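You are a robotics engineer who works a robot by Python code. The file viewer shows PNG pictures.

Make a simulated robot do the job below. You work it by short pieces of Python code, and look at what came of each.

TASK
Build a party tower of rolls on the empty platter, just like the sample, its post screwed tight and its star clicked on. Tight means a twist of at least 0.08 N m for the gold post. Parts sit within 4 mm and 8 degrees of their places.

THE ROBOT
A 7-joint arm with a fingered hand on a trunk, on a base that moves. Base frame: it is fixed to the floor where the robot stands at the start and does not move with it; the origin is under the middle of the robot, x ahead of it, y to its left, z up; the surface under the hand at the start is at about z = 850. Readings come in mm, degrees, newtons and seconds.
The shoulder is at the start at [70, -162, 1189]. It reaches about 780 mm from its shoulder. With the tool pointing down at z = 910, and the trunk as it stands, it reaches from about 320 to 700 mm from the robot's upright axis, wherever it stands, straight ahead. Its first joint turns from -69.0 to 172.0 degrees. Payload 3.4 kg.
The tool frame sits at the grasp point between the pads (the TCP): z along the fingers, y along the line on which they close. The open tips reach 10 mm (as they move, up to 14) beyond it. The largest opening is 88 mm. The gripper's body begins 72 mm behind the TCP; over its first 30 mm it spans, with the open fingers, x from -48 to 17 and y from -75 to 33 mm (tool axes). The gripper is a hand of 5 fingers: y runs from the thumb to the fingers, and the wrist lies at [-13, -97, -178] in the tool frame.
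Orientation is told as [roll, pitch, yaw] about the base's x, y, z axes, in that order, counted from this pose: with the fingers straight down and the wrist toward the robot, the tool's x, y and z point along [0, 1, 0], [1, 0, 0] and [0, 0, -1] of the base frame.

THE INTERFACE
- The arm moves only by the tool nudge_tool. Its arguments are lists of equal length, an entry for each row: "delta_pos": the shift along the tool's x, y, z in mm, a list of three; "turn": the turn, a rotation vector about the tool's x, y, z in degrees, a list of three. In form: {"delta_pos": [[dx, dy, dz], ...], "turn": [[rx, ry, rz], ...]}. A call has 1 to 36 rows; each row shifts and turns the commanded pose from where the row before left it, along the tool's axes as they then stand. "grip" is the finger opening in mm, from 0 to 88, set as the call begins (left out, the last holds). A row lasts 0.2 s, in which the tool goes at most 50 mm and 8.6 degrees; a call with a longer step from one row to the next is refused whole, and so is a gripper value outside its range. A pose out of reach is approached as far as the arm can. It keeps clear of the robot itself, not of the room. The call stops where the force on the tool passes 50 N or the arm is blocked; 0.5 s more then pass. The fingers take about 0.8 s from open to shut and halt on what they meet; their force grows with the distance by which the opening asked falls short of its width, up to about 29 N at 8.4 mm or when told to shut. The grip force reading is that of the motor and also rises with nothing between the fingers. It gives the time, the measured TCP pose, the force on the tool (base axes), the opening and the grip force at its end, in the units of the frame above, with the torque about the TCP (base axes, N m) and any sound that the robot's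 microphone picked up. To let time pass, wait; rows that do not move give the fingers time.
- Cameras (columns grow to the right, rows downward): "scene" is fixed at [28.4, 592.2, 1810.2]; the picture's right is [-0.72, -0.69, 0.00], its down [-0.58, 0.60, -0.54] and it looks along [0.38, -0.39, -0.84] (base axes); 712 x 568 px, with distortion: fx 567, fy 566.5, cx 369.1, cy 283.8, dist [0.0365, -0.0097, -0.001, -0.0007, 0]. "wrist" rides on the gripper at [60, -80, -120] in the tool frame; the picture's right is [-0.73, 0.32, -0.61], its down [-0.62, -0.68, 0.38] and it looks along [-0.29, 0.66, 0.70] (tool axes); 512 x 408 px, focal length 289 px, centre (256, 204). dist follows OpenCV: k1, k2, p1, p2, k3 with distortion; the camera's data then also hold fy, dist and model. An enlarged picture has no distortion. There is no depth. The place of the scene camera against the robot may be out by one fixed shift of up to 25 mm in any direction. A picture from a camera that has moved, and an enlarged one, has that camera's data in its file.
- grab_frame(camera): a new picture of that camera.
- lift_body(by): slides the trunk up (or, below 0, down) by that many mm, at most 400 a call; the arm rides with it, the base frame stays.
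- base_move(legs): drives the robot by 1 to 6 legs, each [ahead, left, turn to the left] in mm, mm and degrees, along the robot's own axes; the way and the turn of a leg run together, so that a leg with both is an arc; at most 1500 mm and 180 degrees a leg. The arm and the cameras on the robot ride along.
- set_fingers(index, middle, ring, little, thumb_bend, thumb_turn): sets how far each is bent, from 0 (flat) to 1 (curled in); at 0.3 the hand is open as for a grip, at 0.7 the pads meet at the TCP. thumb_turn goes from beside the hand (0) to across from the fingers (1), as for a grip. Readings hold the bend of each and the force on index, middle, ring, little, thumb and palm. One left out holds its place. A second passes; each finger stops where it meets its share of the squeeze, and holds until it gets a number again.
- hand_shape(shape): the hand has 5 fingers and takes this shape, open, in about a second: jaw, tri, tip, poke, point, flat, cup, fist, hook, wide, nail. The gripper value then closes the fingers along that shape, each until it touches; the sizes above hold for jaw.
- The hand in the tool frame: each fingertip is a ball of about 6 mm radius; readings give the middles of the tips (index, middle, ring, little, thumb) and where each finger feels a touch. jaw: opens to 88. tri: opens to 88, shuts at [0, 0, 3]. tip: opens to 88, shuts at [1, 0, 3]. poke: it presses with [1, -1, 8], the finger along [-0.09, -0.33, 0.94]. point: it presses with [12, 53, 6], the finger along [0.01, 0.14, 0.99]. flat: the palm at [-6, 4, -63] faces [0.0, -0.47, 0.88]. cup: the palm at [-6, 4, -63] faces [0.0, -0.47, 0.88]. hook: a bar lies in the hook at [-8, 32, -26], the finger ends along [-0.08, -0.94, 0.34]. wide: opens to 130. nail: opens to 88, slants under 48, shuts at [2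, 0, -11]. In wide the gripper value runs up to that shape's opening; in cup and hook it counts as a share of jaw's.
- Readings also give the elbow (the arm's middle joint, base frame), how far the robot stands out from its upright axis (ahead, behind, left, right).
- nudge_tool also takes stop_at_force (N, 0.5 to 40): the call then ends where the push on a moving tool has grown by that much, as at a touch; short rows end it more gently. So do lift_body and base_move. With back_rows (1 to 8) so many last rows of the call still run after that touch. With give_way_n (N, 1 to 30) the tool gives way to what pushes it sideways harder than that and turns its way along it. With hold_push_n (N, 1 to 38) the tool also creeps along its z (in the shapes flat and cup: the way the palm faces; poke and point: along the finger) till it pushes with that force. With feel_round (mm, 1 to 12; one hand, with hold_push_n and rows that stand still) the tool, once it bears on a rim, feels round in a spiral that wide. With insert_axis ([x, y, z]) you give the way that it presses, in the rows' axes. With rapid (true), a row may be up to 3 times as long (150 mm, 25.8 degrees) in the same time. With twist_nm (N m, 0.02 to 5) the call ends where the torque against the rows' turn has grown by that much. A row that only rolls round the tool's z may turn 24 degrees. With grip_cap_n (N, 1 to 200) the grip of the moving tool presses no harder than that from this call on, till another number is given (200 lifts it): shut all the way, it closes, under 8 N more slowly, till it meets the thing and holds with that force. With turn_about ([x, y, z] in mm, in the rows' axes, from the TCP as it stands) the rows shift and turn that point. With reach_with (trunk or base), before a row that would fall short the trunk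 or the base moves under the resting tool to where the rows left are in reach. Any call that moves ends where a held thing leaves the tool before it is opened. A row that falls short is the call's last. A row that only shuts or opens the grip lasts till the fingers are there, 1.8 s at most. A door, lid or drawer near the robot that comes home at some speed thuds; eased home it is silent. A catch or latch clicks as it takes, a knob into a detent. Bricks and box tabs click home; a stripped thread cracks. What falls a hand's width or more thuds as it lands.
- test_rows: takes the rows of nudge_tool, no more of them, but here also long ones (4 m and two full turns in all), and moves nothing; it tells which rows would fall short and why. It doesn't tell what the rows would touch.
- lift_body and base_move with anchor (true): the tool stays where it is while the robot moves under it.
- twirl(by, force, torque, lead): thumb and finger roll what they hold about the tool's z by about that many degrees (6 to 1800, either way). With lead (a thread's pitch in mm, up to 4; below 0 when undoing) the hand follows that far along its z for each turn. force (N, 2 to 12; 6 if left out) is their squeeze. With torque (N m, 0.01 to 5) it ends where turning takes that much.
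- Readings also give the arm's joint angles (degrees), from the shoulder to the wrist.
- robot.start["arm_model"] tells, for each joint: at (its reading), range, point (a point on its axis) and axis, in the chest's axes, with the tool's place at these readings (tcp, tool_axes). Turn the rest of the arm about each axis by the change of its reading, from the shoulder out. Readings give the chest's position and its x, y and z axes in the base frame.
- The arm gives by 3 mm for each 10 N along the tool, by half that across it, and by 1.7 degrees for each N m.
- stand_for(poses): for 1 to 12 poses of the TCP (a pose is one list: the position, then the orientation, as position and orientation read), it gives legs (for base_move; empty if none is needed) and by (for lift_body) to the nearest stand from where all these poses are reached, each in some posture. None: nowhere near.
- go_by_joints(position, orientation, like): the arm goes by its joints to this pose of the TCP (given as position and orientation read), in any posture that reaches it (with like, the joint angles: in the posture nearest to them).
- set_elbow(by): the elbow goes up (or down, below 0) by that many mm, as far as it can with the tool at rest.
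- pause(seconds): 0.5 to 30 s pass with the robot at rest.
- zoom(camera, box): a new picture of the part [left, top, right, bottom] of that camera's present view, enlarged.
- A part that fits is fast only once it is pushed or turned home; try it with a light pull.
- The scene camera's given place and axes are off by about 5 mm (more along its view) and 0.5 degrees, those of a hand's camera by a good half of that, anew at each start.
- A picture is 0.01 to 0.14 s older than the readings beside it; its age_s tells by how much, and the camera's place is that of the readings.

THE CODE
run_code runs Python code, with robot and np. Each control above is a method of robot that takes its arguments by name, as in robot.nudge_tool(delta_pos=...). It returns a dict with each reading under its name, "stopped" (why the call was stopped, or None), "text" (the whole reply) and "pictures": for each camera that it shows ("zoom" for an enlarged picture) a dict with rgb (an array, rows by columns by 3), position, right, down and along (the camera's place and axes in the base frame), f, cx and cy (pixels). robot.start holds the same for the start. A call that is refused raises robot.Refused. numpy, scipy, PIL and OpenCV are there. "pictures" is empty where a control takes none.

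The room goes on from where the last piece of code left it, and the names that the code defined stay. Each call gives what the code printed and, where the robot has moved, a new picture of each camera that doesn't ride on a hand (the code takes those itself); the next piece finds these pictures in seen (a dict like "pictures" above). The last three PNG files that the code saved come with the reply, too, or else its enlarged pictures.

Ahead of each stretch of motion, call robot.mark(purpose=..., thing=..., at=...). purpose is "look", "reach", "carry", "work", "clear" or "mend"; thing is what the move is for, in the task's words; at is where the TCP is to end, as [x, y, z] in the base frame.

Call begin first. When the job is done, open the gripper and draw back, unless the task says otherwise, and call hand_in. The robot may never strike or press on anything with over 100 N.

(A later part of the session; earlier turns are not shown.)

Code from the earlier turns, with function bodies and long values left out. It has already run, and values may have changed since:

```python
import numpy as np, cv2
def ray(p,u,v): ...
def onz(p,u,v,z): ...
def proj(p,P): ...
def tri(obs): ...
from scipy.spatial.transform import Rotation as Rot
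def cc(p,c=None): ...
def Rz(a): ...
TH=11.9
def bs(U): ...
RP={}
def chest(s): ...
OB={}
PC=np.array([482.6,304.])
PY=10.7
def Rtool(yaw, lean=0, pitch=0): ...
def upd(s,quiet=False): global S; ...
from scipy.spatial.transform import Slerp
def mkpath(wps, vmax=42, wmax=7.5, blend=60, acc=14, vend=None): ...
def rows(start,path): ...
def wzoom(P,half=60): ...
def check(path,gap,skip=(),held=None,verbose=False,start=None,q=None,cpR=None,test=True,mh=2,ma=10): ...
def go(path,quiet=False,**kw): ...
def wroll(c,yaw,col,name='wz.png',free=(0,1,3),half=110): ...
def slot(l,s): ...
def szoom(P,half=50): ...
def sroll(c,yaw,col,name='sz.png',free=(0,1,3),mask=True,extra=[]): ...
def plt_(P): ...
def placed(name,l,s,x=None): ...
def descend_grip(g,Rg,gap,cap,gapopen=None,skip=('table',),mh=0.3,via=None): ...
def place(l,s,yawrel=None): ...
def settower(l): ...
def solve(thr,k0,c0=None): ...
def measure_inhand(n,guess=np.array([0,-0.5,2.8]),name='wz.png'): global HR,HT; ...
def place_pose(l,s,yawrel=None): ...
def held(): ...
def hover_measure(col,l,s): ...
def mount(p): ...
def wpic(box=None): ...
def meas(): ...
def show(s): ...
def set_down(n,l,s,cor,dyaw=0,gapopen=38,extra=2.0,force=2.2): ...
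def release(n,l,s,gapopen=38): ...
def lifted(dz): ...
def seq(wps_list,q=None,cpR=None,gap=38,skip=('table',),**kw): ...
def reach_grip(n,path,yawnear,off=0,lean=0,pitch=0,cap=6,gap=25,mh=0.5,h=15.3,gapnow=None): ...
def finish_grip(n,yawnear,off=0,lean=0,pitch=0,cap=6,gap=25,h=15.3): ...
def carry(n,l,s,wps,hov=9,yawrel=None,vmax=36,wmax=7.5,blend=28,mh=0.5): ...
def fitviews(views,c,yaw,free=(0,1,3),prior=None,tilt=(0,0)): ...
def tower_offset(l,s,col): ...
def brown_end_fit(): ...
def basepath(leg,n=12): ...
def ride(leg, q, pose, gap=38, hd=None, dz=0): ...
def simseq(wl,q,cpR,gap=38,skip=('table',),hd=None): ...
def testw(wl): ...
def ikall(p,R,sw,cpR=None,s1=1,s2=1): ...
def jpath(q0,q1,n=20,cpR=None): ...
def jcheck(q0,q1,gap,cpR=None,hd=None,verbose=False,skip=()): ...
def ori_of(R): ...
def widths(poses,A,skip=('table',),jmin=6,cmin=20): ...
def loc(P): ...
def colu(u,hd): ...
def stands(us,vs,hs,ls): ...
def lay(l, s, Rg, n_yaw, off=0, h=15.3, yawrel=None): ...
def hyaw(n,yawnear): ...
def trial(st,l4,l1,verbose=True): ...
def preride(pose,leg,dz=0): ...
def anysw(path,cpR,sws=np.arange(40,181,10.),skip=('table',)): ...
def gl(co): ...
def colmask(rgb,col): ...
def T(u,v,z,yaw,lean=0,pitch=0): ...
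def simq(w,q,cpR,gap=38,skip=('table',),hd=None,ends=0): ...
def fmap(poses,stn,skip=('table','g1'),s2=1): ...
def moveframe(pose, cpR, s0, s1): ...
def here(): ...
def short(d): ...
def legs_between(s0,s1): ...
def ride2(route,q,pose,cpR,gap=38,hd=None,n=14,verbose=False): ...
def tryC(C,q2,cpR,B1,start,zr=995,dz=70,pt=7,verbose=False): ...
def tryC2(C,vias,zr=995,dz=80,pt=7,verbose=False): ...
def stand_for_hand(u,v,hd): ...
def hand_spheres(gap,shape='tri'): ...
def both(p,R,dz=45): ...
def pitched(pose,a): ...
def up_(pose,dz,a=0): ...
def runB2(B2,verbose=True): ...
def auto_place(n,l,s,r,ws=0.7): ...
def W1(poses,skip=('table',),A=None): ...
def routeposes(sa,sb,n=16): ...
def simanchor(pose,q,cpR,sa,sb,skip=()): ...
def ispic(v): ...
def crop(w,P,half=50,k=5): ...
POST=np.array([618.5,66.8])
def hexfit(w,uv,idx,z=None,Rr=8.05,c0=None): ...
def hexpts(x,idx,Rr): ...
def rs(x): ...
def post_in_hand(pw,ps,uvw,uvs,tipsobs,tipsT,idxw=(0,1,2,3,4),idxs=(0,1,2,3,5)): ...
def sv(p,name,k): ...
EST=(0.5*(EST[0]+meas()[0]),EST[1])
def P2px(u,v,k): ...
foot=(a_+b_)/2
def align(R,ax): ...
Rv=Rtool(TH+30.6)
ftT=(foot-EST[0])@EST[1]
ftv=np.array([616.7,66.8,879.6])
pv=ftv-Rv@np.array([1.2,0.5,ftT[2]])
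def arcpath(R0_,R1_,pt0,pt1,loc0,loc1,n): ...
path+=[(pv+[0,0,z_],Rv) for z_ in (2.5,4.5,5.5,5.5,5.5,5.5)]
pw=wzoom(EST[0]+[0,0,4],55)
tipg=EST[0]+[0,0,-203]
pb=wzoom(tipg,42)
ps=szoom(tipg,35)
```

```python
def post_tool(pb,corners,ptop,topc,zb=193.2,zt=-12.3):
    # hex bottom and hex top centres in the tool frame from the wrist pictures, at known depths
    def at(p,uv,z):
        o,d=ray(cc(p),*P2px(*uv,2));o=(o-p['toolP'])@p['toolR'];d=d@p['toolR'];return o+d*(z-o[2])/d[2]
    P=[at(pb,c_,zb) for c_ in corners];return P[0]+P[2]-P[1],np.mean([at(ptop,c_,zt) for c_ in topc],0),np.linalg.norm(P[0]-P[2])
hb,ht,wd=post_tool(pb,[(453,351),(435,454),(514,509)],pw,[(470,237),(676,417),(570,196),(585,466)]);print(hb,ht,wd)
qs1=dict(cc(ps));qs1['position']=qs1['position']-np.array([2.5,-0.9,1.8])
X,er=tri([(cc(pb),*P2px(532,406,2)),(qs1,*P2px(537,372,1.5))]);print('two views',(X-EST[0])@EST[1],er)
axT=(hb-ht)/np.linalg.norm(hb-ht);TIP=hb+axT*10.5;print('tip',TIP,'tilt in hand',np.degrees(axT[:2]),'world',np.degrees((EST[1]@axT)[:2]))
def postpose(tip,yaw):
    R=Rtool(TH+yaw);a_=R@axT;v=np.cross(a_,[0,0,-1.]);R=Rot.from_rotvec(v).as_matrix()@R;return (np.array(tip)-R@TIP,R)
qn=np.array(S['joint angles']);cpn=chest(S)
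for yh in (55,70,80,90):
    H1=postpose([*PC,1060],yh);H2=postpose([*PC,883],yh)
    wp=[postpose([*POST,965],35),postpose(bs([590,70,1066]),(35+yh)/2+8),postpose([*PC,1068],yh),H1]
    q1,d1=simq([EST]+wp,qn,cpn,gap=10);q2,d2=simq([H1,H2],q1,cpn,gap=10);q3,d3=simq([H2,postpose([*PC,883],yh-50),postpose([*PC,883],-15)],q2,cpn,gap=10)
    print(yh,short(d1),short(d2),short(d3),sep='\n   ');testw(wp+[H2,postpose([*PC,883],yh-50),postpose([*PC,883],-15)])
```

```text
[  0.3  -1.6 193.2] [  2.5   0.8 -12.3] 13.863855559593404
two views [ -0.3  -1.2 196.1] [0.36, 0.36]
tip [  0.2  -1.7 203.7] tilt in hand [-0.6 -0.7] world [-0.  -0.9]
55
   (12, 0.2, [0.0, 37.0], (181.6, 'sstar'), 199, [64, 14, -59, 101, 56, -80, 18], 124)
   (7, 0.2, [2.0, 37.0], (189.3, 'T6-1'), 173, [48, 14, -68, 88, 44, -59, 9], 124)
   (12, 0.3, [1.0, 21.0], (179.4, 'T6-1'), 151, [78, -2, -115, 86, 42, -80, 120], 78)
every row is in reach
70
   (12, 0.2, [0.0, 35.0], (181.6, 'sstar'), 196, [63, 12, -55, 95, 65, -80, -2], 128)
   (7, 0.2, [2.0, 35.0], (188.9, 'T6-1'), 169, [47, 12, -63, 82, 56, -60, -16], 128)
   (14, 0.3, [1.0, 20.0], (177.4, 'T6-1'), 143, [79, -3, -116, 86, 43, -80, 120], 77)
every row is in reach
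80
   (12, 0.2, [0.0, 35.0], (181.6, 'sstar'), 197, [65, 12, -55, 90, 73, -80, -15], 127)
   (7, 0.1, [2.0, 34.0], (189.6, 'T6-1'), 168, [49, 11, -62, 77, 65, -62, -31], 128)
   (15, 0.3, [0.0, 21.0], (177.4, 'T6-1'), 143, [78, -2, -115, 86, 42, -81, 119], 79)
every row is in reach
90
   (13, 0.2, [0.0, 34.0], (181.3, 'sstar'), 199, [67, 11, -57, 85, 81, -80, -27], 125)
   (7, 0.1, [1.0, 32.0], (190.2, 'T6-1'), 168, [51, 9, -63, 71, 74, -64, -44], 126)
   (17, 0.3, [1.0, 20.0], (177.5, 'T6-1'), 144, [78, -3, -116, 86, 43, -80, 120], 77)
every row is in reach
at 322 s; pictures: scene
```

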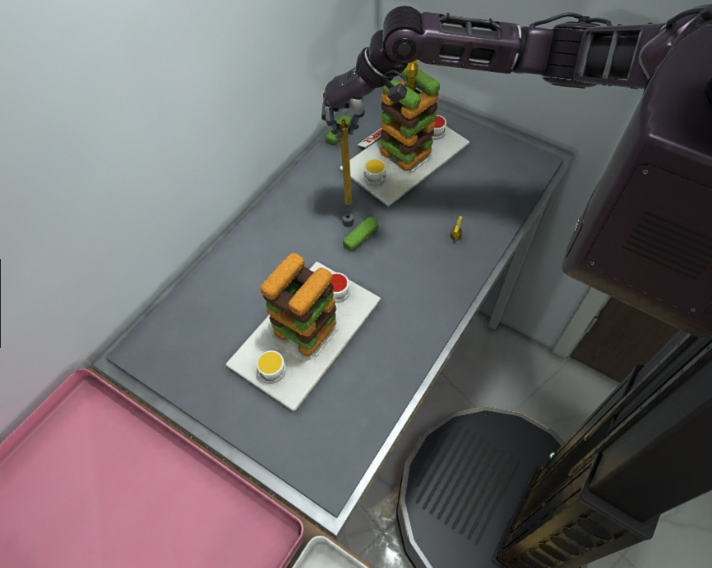

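```python
YH=80
wp=[postpose([*POST,975],38),postpose(bs([592,60,1080]),64),postpose([*PC,1082],YH),postpose([*PC,1060],YH)]
path=mkpath([EST]+wp,vmax=26,wmax=5,acc=5,blend=30,vend=3)
def postspheres(): return np.array([[*(ht+(TIP-ht)*f),8.1 if f<0.97 else 3] for f in np.linspace(0.1,1,19)])
if check(path,10,skip=('table',),held=postspheres()):
    go(path);print(S['fingertips'],S['torque'])
    pw=wzoom(EST[0]+[0,0,4],55);sv(pw,'w.png',2)
    tipg=EST[0]+EST[1]@TIP;print(plt_(tipg),tipg)
    pb=wzoom(tipg,60);sv(pb,'wz.png',2);ps=szoom(tipg,40);sv(ps,'sz.png',1.5)
```

```text
21 rows; hand (159.6, 'sstar', 1, 0) arm (178.7, 'sstar', 0, 0) held [(18.3, 'T6+1', 18, 20), (20.3, 'T6+1', 18, 19)] ikerr 0.3 margins [ 0. 35.] q end [ 66.  12. -57.  90.  74. -79. -14.] sw 126
t 326.3 stop  | pos [485.9, 312.3, 1264.8] tb [ 539.9  205.4 1264.8] ori [0.9, -0.7, 92.1] | F [-0.2, 0.1, -1.5] gap 6.5 ff [4.0, 1.6, 4.6] False | q [77, 17, -73, 89, 85, -66, -12] sw 108 cz 1452.5
    touch [[5.8, 6.1, 4.1], [-5.0, 4.7, 1.9], None, None, [2.0, -6.8, 2.9]]
   err [0.3 0.2 0.3] [-0.04, 0.33, 0.19]
[[7.7, 9.3, 4.2], [-7.4, 8.6, 3.8], [-20.9, -2.3, -54.6], [-31.2, -4.0, -59.3], [0.1, -11.4, 3.4]] [0.01, 0.0, 0.0]
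[-0.5  0.1] [ 482.5  312.  1060.2]
at 326 s; pictures: scene, w.png, wz.png, sz.png
```

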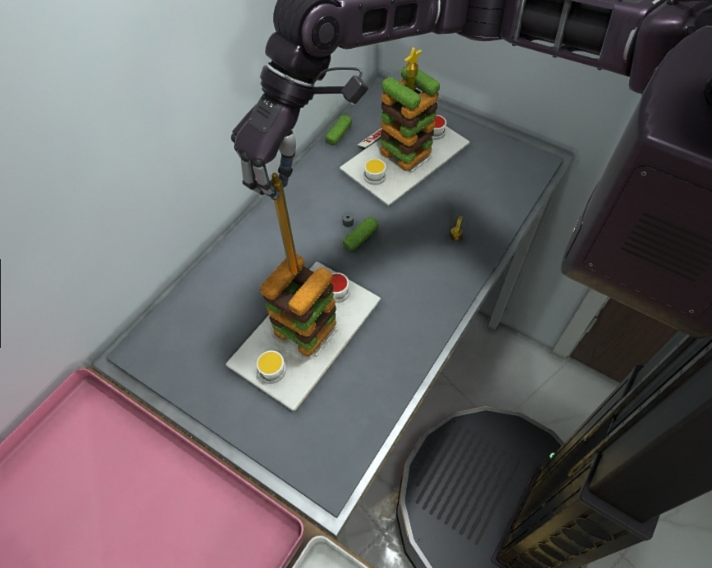

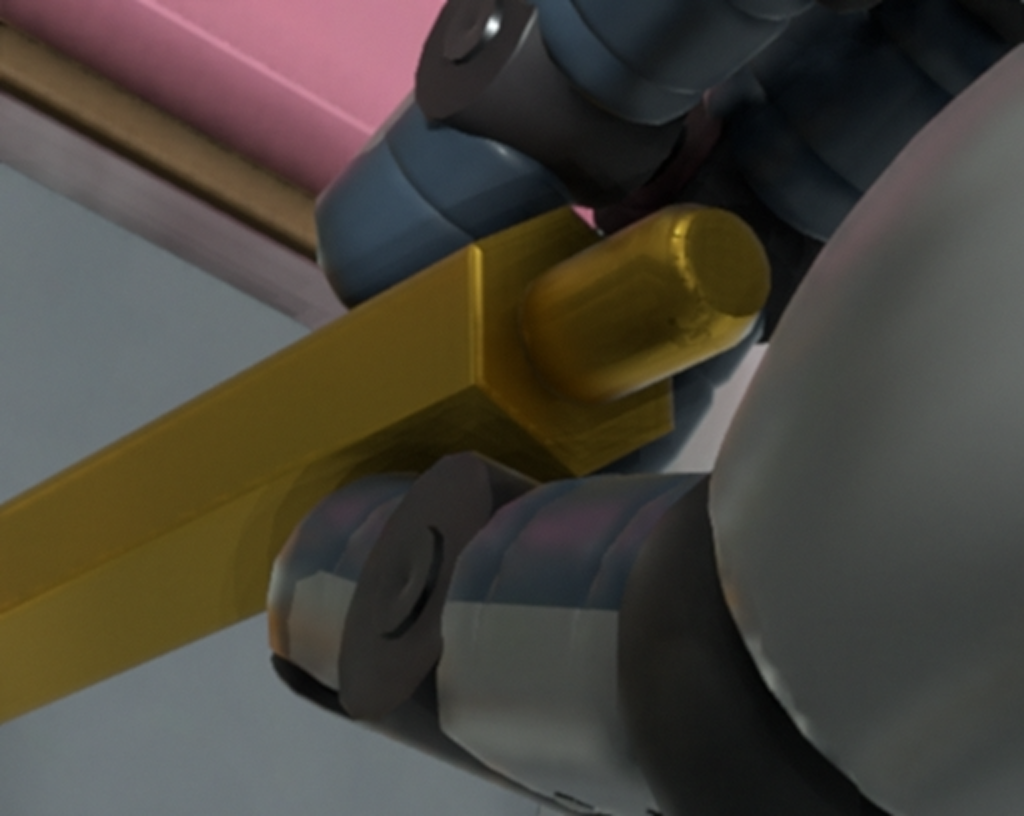

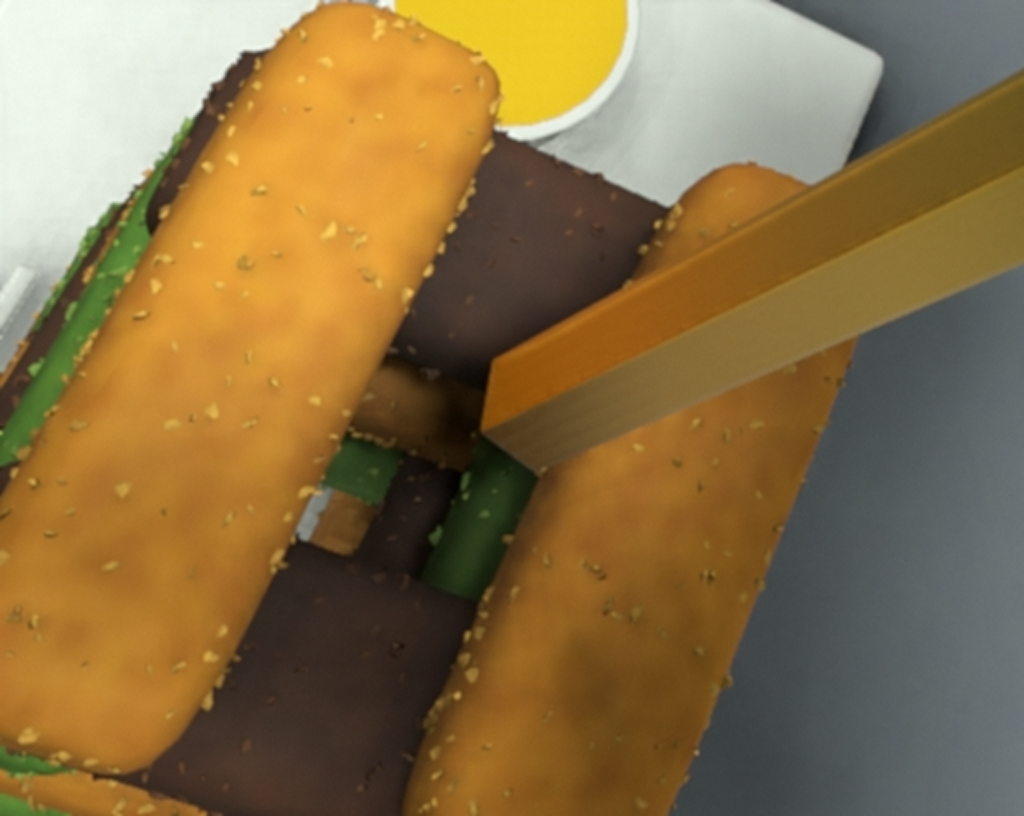

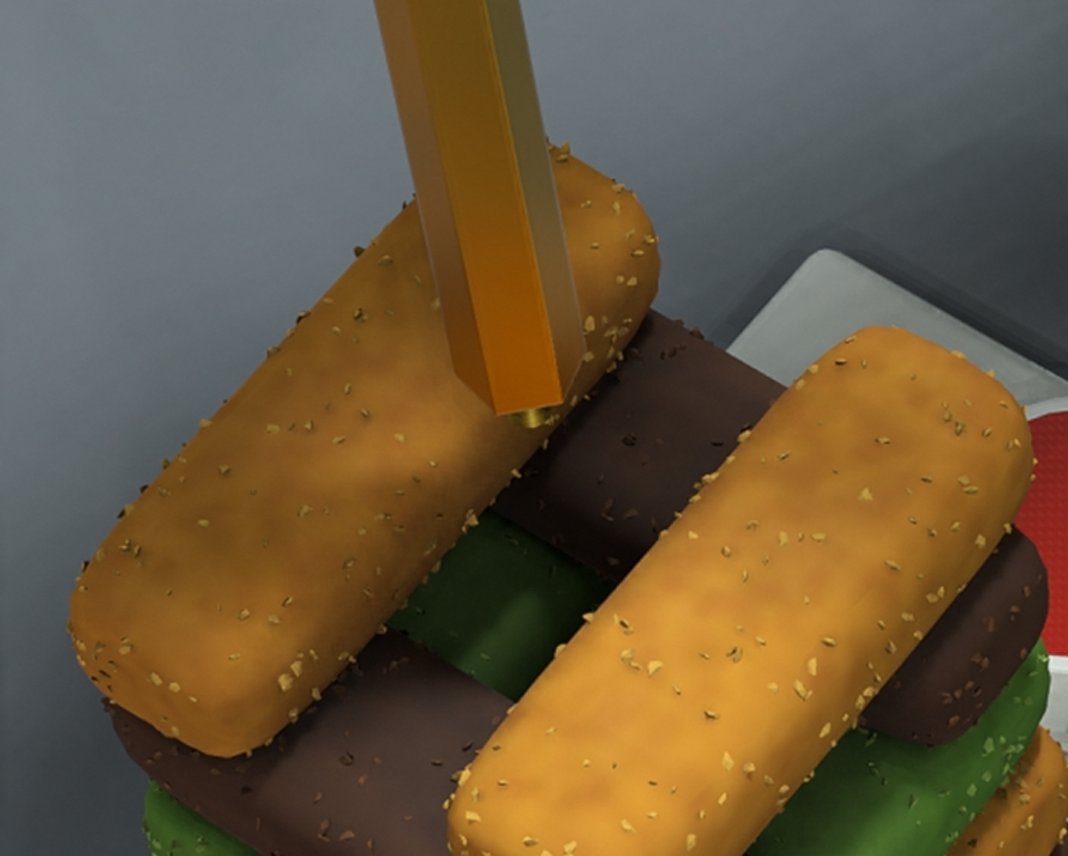

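```python
import inspect
print(EST[0],TIP,axT,ht,hb)
print(S['text'])
sv(pb,'pb.png',2);sv(ps,'ps.png',1.5);sv(pw,'pw.png',2)
```

```text
[ 485.6  311.5 1263.8] [  0.2  -1.7 203.7] [-0. -0.  1.] [  2.5   0.8 -12.3] [  0.3  -1.6 193.2]
clock: 326.3
position: [485.9, 312.3, 1264.8]
orientation: [0.9, -0.7, 92.1]
contact_force: [-0.2, 0.1, -1.5]
torque: [0.01, 0.0, 0.0]
finger_gap: 6.5
gripper_force: 5.2
shape: tri
bend: [0.65, 0.69, 1.0, 1.0, 0.66, 1.0]
finger forces: [4.0, 1.6, 0.1, 0.0, 4.6, 0.0]
fingertips: [[7.7, 9.3, 4.2], [-7.4, 8.6, 3.8], [-20.9, -2.3, -54.6], [-31.2, -4.0, -59.3], [0.1, -11.4, 3.4]]
touch: [[5.8, 6.1, 4.1], [-5.0, 4.7, 1.9], -, -, [2.0, -6.8, 2.9]]
joint angles: [76.7, 16.7, -73.0, 89.4, 85.2, -66.0, -12.1]
elbow: [432.6, -33.7, 1390.3]
joints allow a turn about the tool's z of: [130.0, -50.0]
trunk travel left (down, up): [-940.0, 0.0]
robot x, y, heading: [30.2, 119.1, 11.2]
stands out: [542.0, 261.0, 261.0, 293.0]
chest position: [30.5, 114.5, 1452.5]
chest axes: [[0.9809, 0.1947, -0.0012], [-0.1947, 0.9809, 0.0009], [0.0014, -0.0006, 1.0]]
at 326 s; pictures: pb.png, ps.png, pw.png
```

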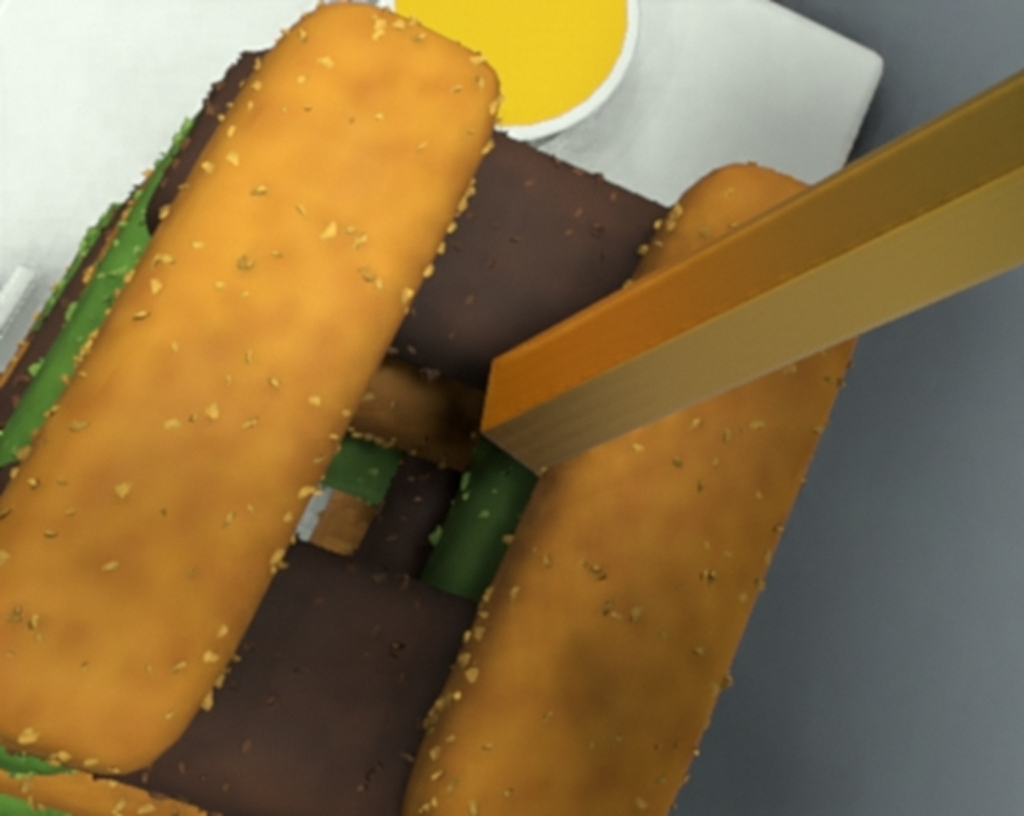

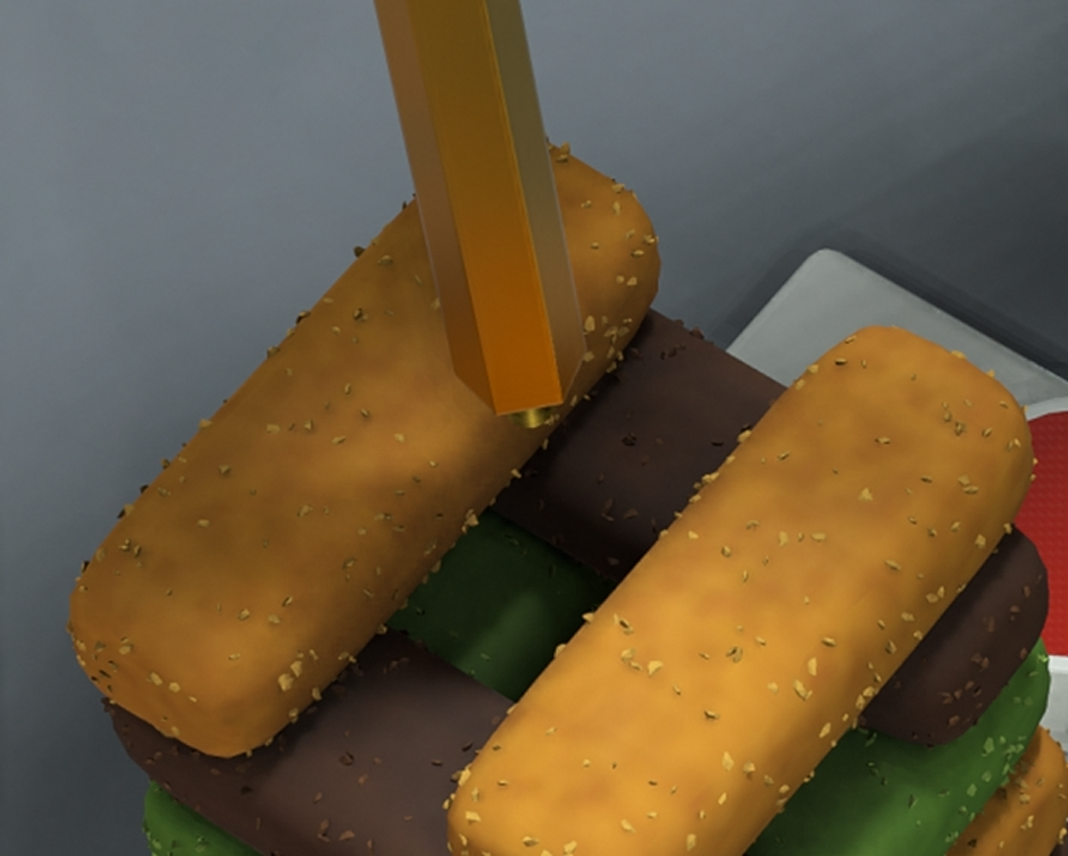

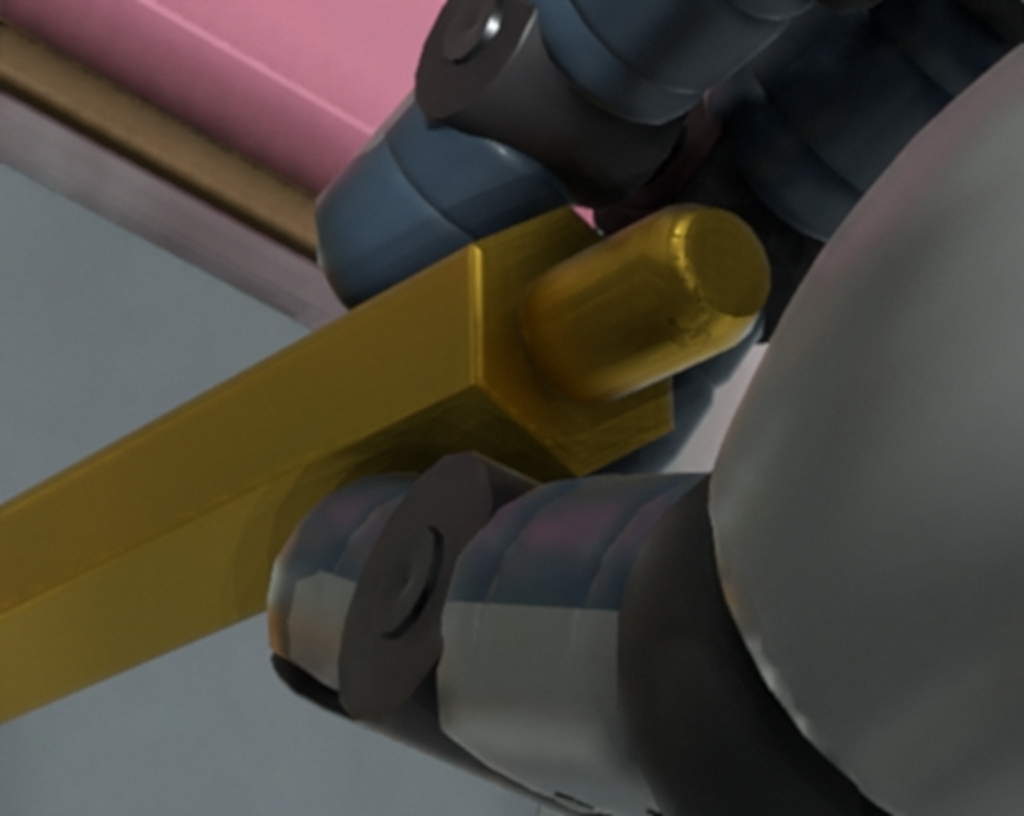

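```python
hb2,ht2,dd=post_tool(pb,[(493,360),(481,430),(540,476)],pw,[(470,246),(675,427),(568,205),(580,476)])
print('hb',hb2,'ht',ht2,dd)
Hk=EST[0]+EST[1]@hb2;print('kin hex bottom',Hk,plt_(Hk))
us,vs=P2px(519.5,362,1.5)
for z in (1067,1069,1070.7,1072,1074): X=onz(cc(ps),us,vs,z);print(z,X,plt_(X))
# wrist centre px
cpx=proj(cc(pb),Hk)[0]
X,r=tri([(cc(ps),us,vs),(cc(pb),*cpx)]);print('tri',X,r,plt_(X))
# size by scene
uv=np.array([P2px(*c,1.5) for c in [(455,372),(497,414),(562,404),(584,352)]])
print(hexfit(cc(ps),uv,[0,1,2,3],c0=Hk))
print(hexfit(cc(ps),uv,[0,1,2,3],z=Hk[2],c0=Hk))
print([k for k in RP], {k:RP[k] for k in RP})
```

```text
hb [ -1.1  -1.8 193.2] ht [  2.6   0.7 -12.3] 14.497538459530805
kin hex bottom [ 483.9  311.9 1070.6] [ 0.8 -0.3]
1067 [ 488.1  309.1 1067. ] [ 4.4 -3.8]
1069 [ 486.9  309.8 1069. ] [ 3.4 -2.9]
1070.7 [ 485.9  310.4 1070.7] [ 2.5 -2.1]
1072 [ 485.2  310.9 1072. ] [ 1.9 -1.4]
1074 [ 484.   311.7 1074. ] [ 0.8 -0.5]
tri [ 483.8  311.3 1073.6] [0.44, 0.44] [ 0.6 -0.8]
(array([ 494.3,  305. , 1056.2,   56.1]), np.float64(1.0082478501436185))
(array([ 485.9,  310.3, 1070.6,   56.1]), np.float64(1.7796655138565143))
['o1', 'o2', 'o3', 'o4', 'o5', 'o6', 'g1', 'g2', 'g3', 'g4', 'g5', 'g6', 'b1', 'b2', 'b3', 'b4'] {'o1': array([ 769.2,   63.4, -172.4]), 'o2': array([ 657.9,  373.2, -134.3]), 'o3': array([601.9, 484.6,  56.2]), 'o4': array([ 553.4,  551.4, -169.9]), 'o5': array([ 370.4,  502.6, -147. ]), 'o6': array([ 525.9, -268.8,   86.9]), 'g1': array([ 865.9, -265.4,  101.8]), 'g2': array([ 833.3, -112.3,  107.1]), 'g3': array([693.5, 154.6, 104.6]), 'g4': array([571.1,  75.1,  93.8]), 'g5': array([334.1, 352.8, 121.2]), 'g6': array([256.9, 387.6, 120.2]), 'b1': array([688.8, 253. , 174.7]), 'b2': array([ 457.7, -353. ,  101.3]), 'b3':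 array([ 433.7, -233. , -173.9]), 'b4': array([ 432.7, -152.8,  115.8])}
at 326 s; pictures: none, as the robot has not moved
```

```python
print({k:type(v) for k,v in OB.items()}.keys())
print(slot(6,1),slot(6,-1))
```

```text
dict_keys(['g2', 'g4', 'sample', 'splat', 'spost', 'sstar', 'syel', 'sred', 'sign', 'stand', 'plat', 'socket', 'star', 'red', 'yel', 'tray', 'T0+1', 'T0-1', 'T1+1', 'T1-1', 'T2-1', 'T2+1', 'T3+1', 'T3-1', 'T4+1', 'T4-1', 'T5-1', 'T5+1', 'T6-1', 'T6+1'])
(array([ 511.5,  317.3, 1035.7]), np.float64(100.48957565734462)) (array([ 454.6,  306.7, 1035.7]), np.float64(100.48957565734462))
at 326 s; pictures: none, as the robot has not moved
```

```python
for s_ in (1,-1):
    c_,y_=slot(6,s_)
    xs,es,p1,ct1=sroll(c_,y_,'o',name=f'sz{s_}.png',mask=False)
    print('scene',s_,xs,es,plt_(xs)-plt_(c_))
c_,y_=slot(6,1)
xw,ew,p2,ct2=wroll(c_,y_,'o',half=70);print('wrist',xw,ew,plt_(xw)-plt_(c_))
```

```text
scene 1 [ 510.9  318.8 1035.7  100.7    0.     0. ] 0.20788378101664345 [-0.3  1.6]
scene -1 [ 455.3  306.  1035.7  100.8    0.     0. ] 0.17407465959813975 [ 0.5 -0.8]
wrist [ 509.6  318.  1035.7  100.7    0.     0. ] 0.42971494956043993 [-1.7  1.1]
at 326 s; pictures: sz1.png, sz-1.png, wz.png
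```

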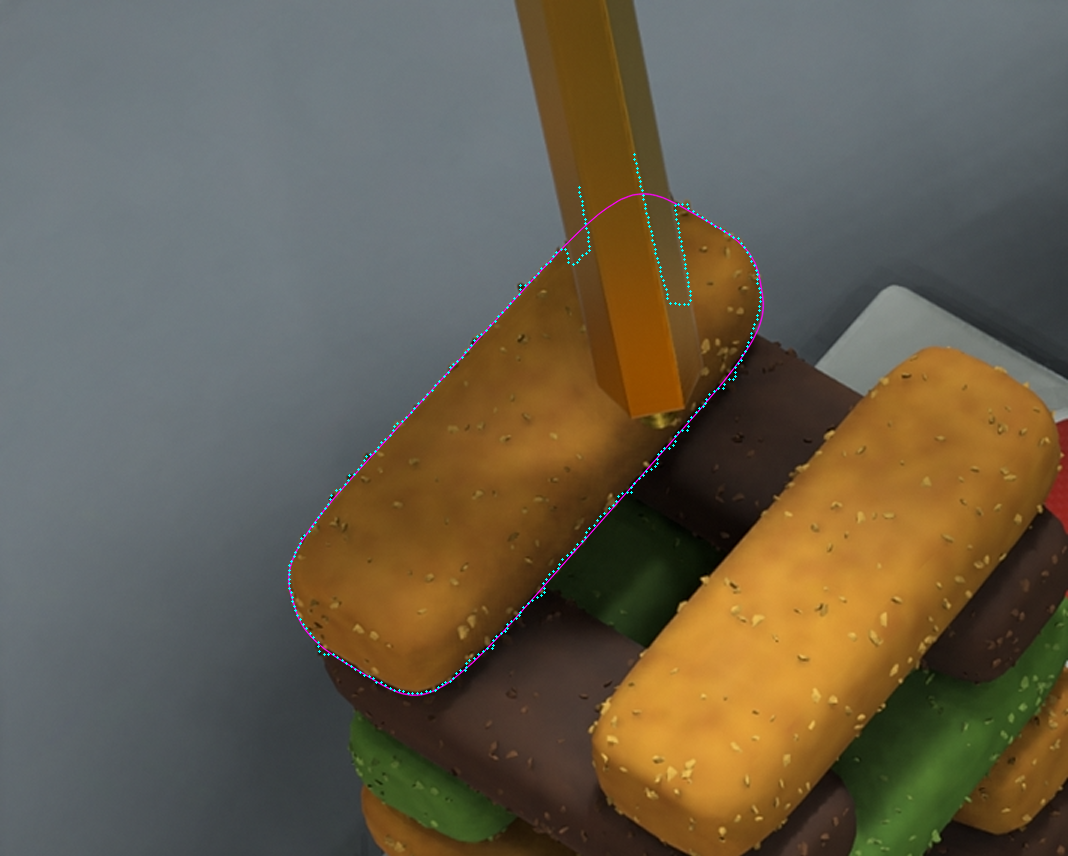

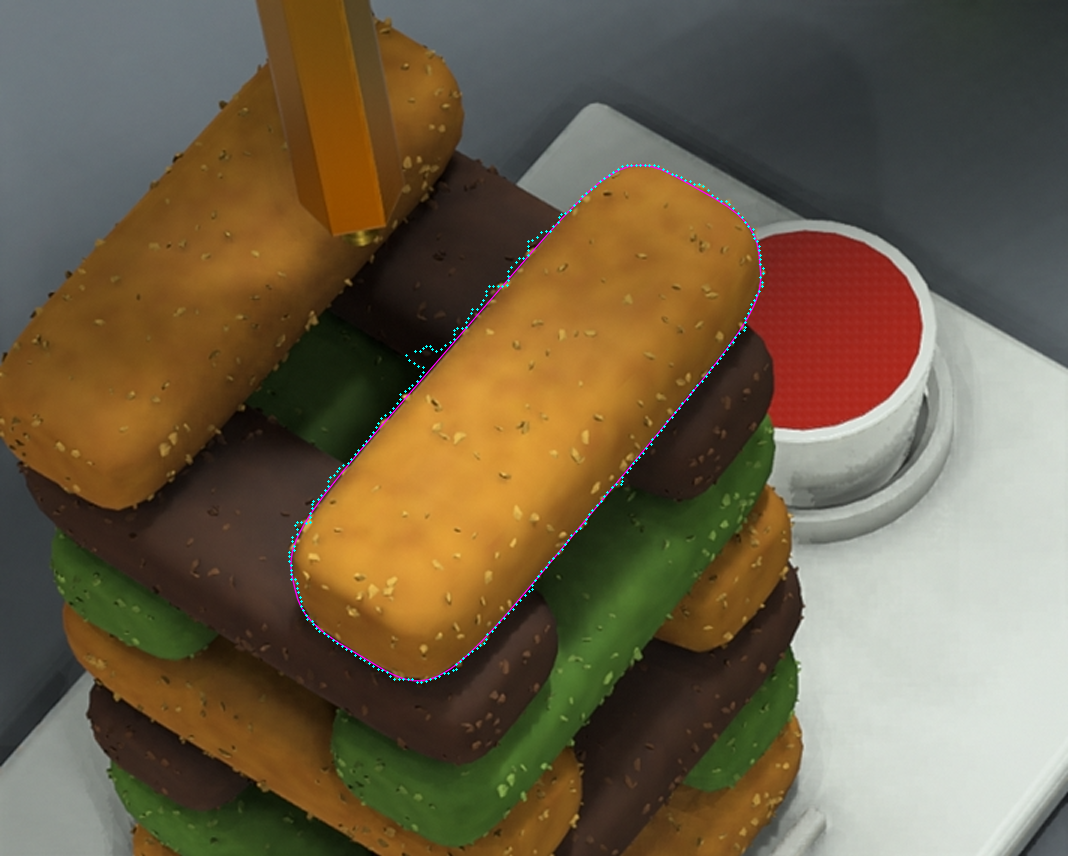

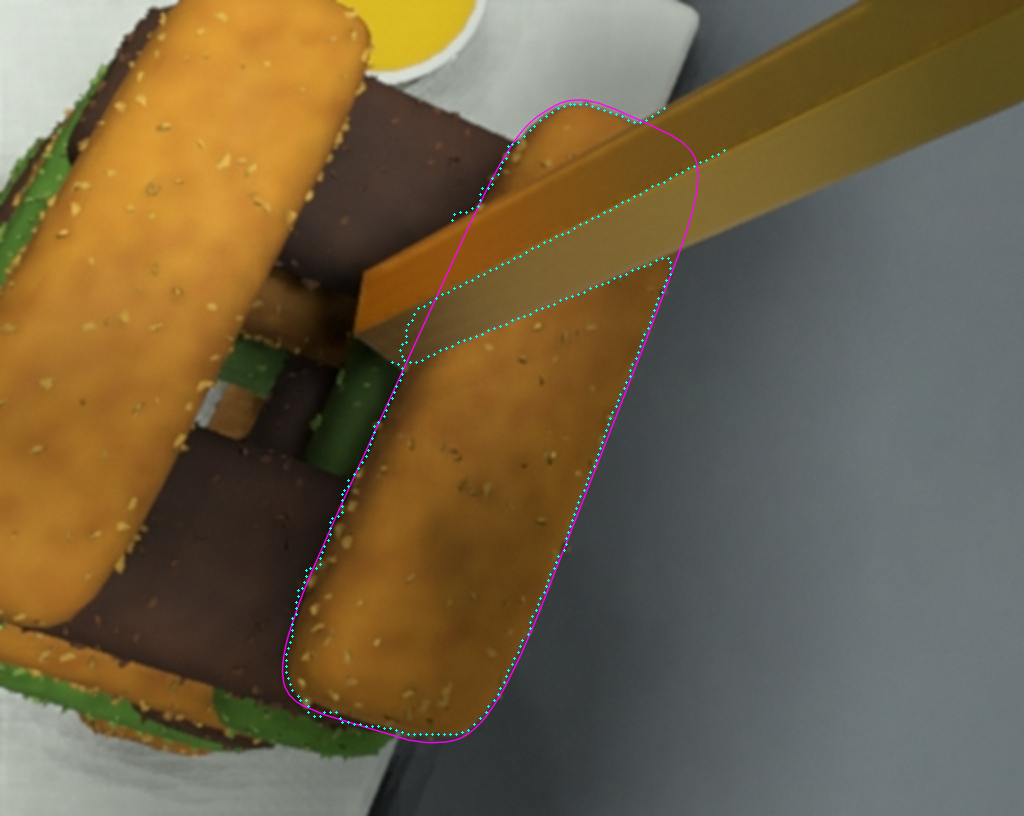

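```python
c_,y_=slot(6,-1)
xn,en,p3,ct3=wroll(c_,y_,'o',half=70,free=(0,1,2,3));print('wrist near free z',xn,en,plt_(xn)-plt_(c_))
xn,en,p3,ct3=wroll(c_,y_,'o',half=70);print('wrist near',xn,en,plt_(xn)-plt_(c_))
w=wpic();sv(w,'w.png',2)
```

```text
wrist near free z [ 454.6  303.6 1039.6  100.9    0.     0. ] 0.503809858683008 [-0.7 -3.1]
wrist near [ 454.9  304.5 1035.7  101.     0.     0. ] 0.5532917388959074 [-0.2 -2.3]
at 326 s; pictures: wz.png, w.png
```

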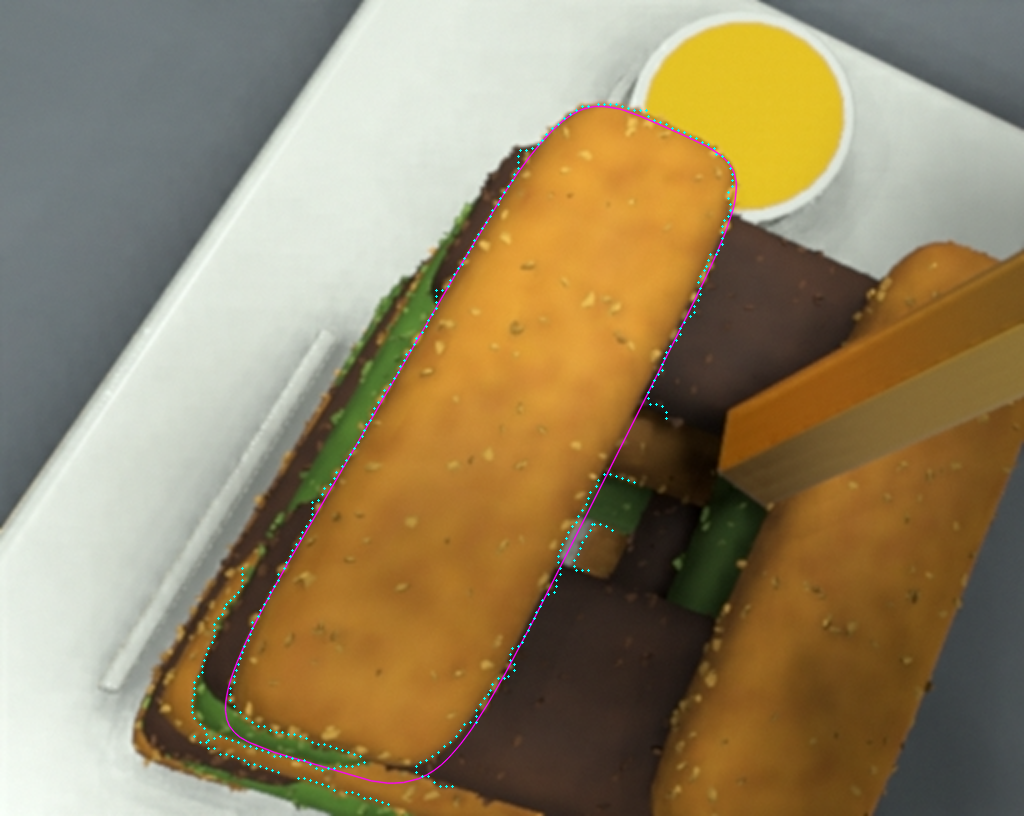

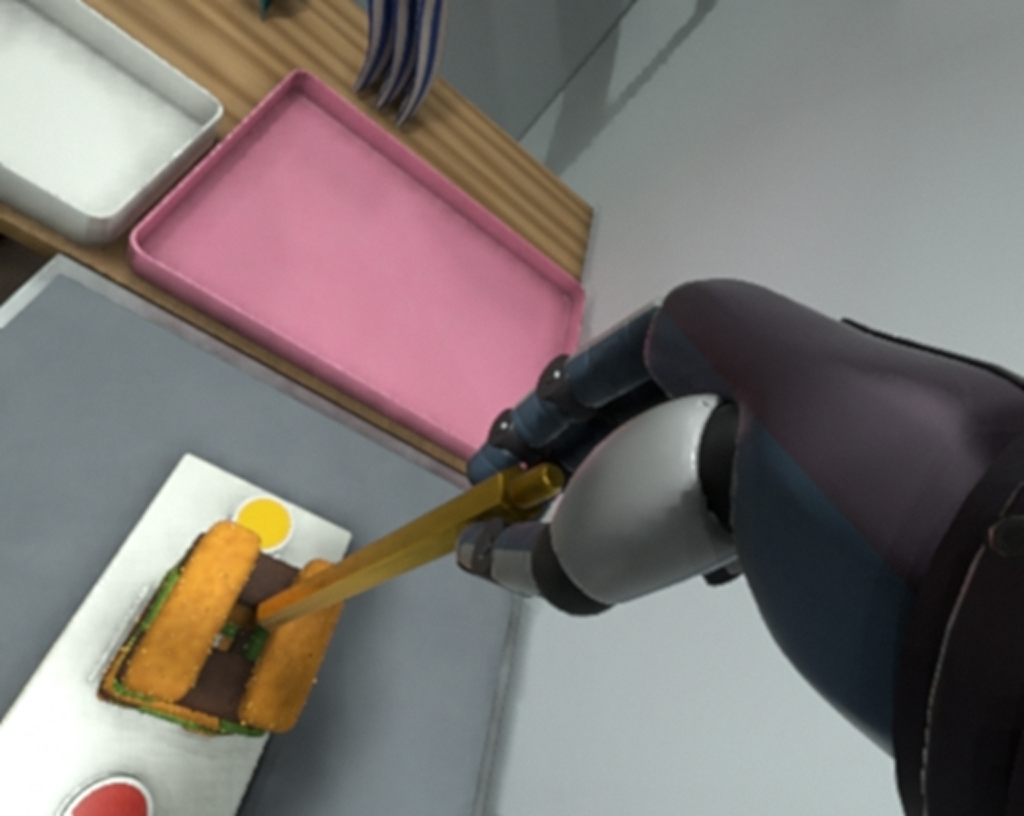

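```python
hb,ht=hb2,ht2;axT=(hb-ht)/np.linalg.norm(hb-ht);TIP=hb+axT*10.5
print('now top',plt_(EST[0]+EST[1]@ht),'tip',plt_(EST[0]+EST[1]@TIP),(EST[0]+EST[1]@TIP)[2])
DK=Rz(PY)@np.array([-0.9,0.1,0])   # kinematic target relative to the true socket
def ptip(z,d=(0,0)): return np.array([*PC,z])+DK+Rz(PY)@np.array([*d,0])
path=[postpose(ptip(z),80) for z in [1054,1045,1030,1010,990,970,950,930,915,905,899]]
print(rows(EST,path))
ok=check(path,7,skip=('table',))
```

```text
now top [0.1 0. ] tip [ 0.9 -0.3] 1060.1455510198768
([[0.978, -0.114, 6.167], [-0.162, -0.109, 8.998], [-0.27, -0.182, 14.996], [-0.36, -0.243, 19.995], [-0.36, -0.243, 19.995], [-0.36, -0.243, 19.995], [-0.36, -0.243, 19.995], [-0.36, -0.243, 19.995], [-0.27, -0.182, 14.996], [-0.18, -0.121, 9.998], [-0.108, -0.073, 5.999]], [[-0.0543, 0.2114, 0.1116], [0.0, 0.0, 0.0], [0.0, 0.0, 0.0], [0.0, 0.0, 0.0], [0.0, 0.0, 0.0], [0.0, 0.0, 0.0], [0.0, 0.0, 0.0], [0.0, 0.0, 0.0], [0.0, 0.0, 0.0], [0.0, 0.0, 0.0], [0.0, 0.0, 0.0]])
11 rows; hand (45.2, 'T6+1', 14, 10) arm (211.5, 'T6-1', 0, 10) held  ikerr 0.3 margins [16. 38.] q end [ 61.  15. -80.  79.  78. -52. -24.] sw 109
at 326 s; pictures: scene
```

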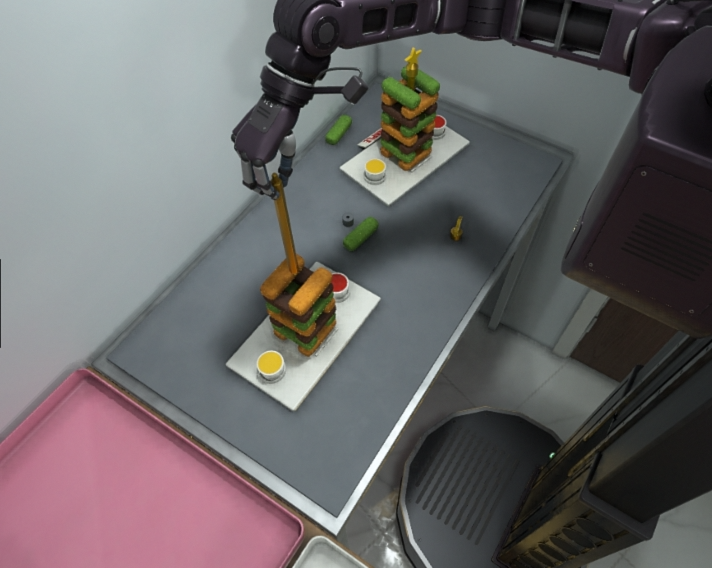

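```python
robot.mark(purpose='carry',thing='gold post',at=postpose(ptip(884),80)[0].round(1).tolist())
s=go(path,stop_at_force=2.0)
print(S['text'][:700])
pw=wzoom(EST[0]+EST[1]@np.array([0,0,5.]),60);sv(pw,'pw.png',2)
w=wpic();sv(w,'w.png',2)
ps=szoom([*PC,1075],60);sv(ps,'ps.png',1.5)
```

```text
t 333.3 stop  | pos [485.0, 312.3, 1102.2] tb [ 539.   205.6 1102.2] ori [0.9, -0.7, 92.1] | F [0.0, -0.3, -1.2] gap 5.9 ff [3.9, 1.8, 4.8] False | q [61, 15, -80, 78, 77, -52, -24] sw 109 cz 1452.3
    touch [[5.9, 5.4, 3.6], [-4.9, 3.9, 3.0], None, None, [2.4, -6.8, 3.3]]
   err [-0.4  0.5 -1.1] [-0.04, -0.14, 0.17]
clock: 333.3
position: [485.0, 312.3, 1102.2]
orientation: [0.9, -0.7, 92.1]
contact_force: [0.0, -0.3, -1.2]
torque: [-0.01, -0.03, 0.04]
finger_gap: 5.9
gripper_force: 6.0
shape: tri
bend: [0.66, 0.69, 1.0, 1.0, 0.66, 1.0]
finger forces: [3.9, 1.8, 0.1, 0.0, 4.8, 0.1]
fingertips: [[7.7, 9.3, 4.2], [-7.7, 6.4, 3.0], [-20.9, -2.3, -54.6], [-31.2, -4.0, -59.3], [0.1, -11.4, 3.4]]
touch: [[5.9, 5.4, 3.6], [-4.9, 3.9, 3.0], -, -, [2.4, -6.8, 3.3]]
joint angles: [60.8, 14.6, -79.6, 78.5, 77.2, -51.7, -24.1]
elbow: [405.4, -28.9, 1306.7]
joints allow a turn about the tool's z of: [70.0, -50.0]
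trunk travel left (down, up): [-940.0, 0.0]
robot x, y, heading: [30.2, 119.1, 11.2]
stands out: [541.0,
at 333 s; pictures: scene, pw.png, w.png, ps.png
```

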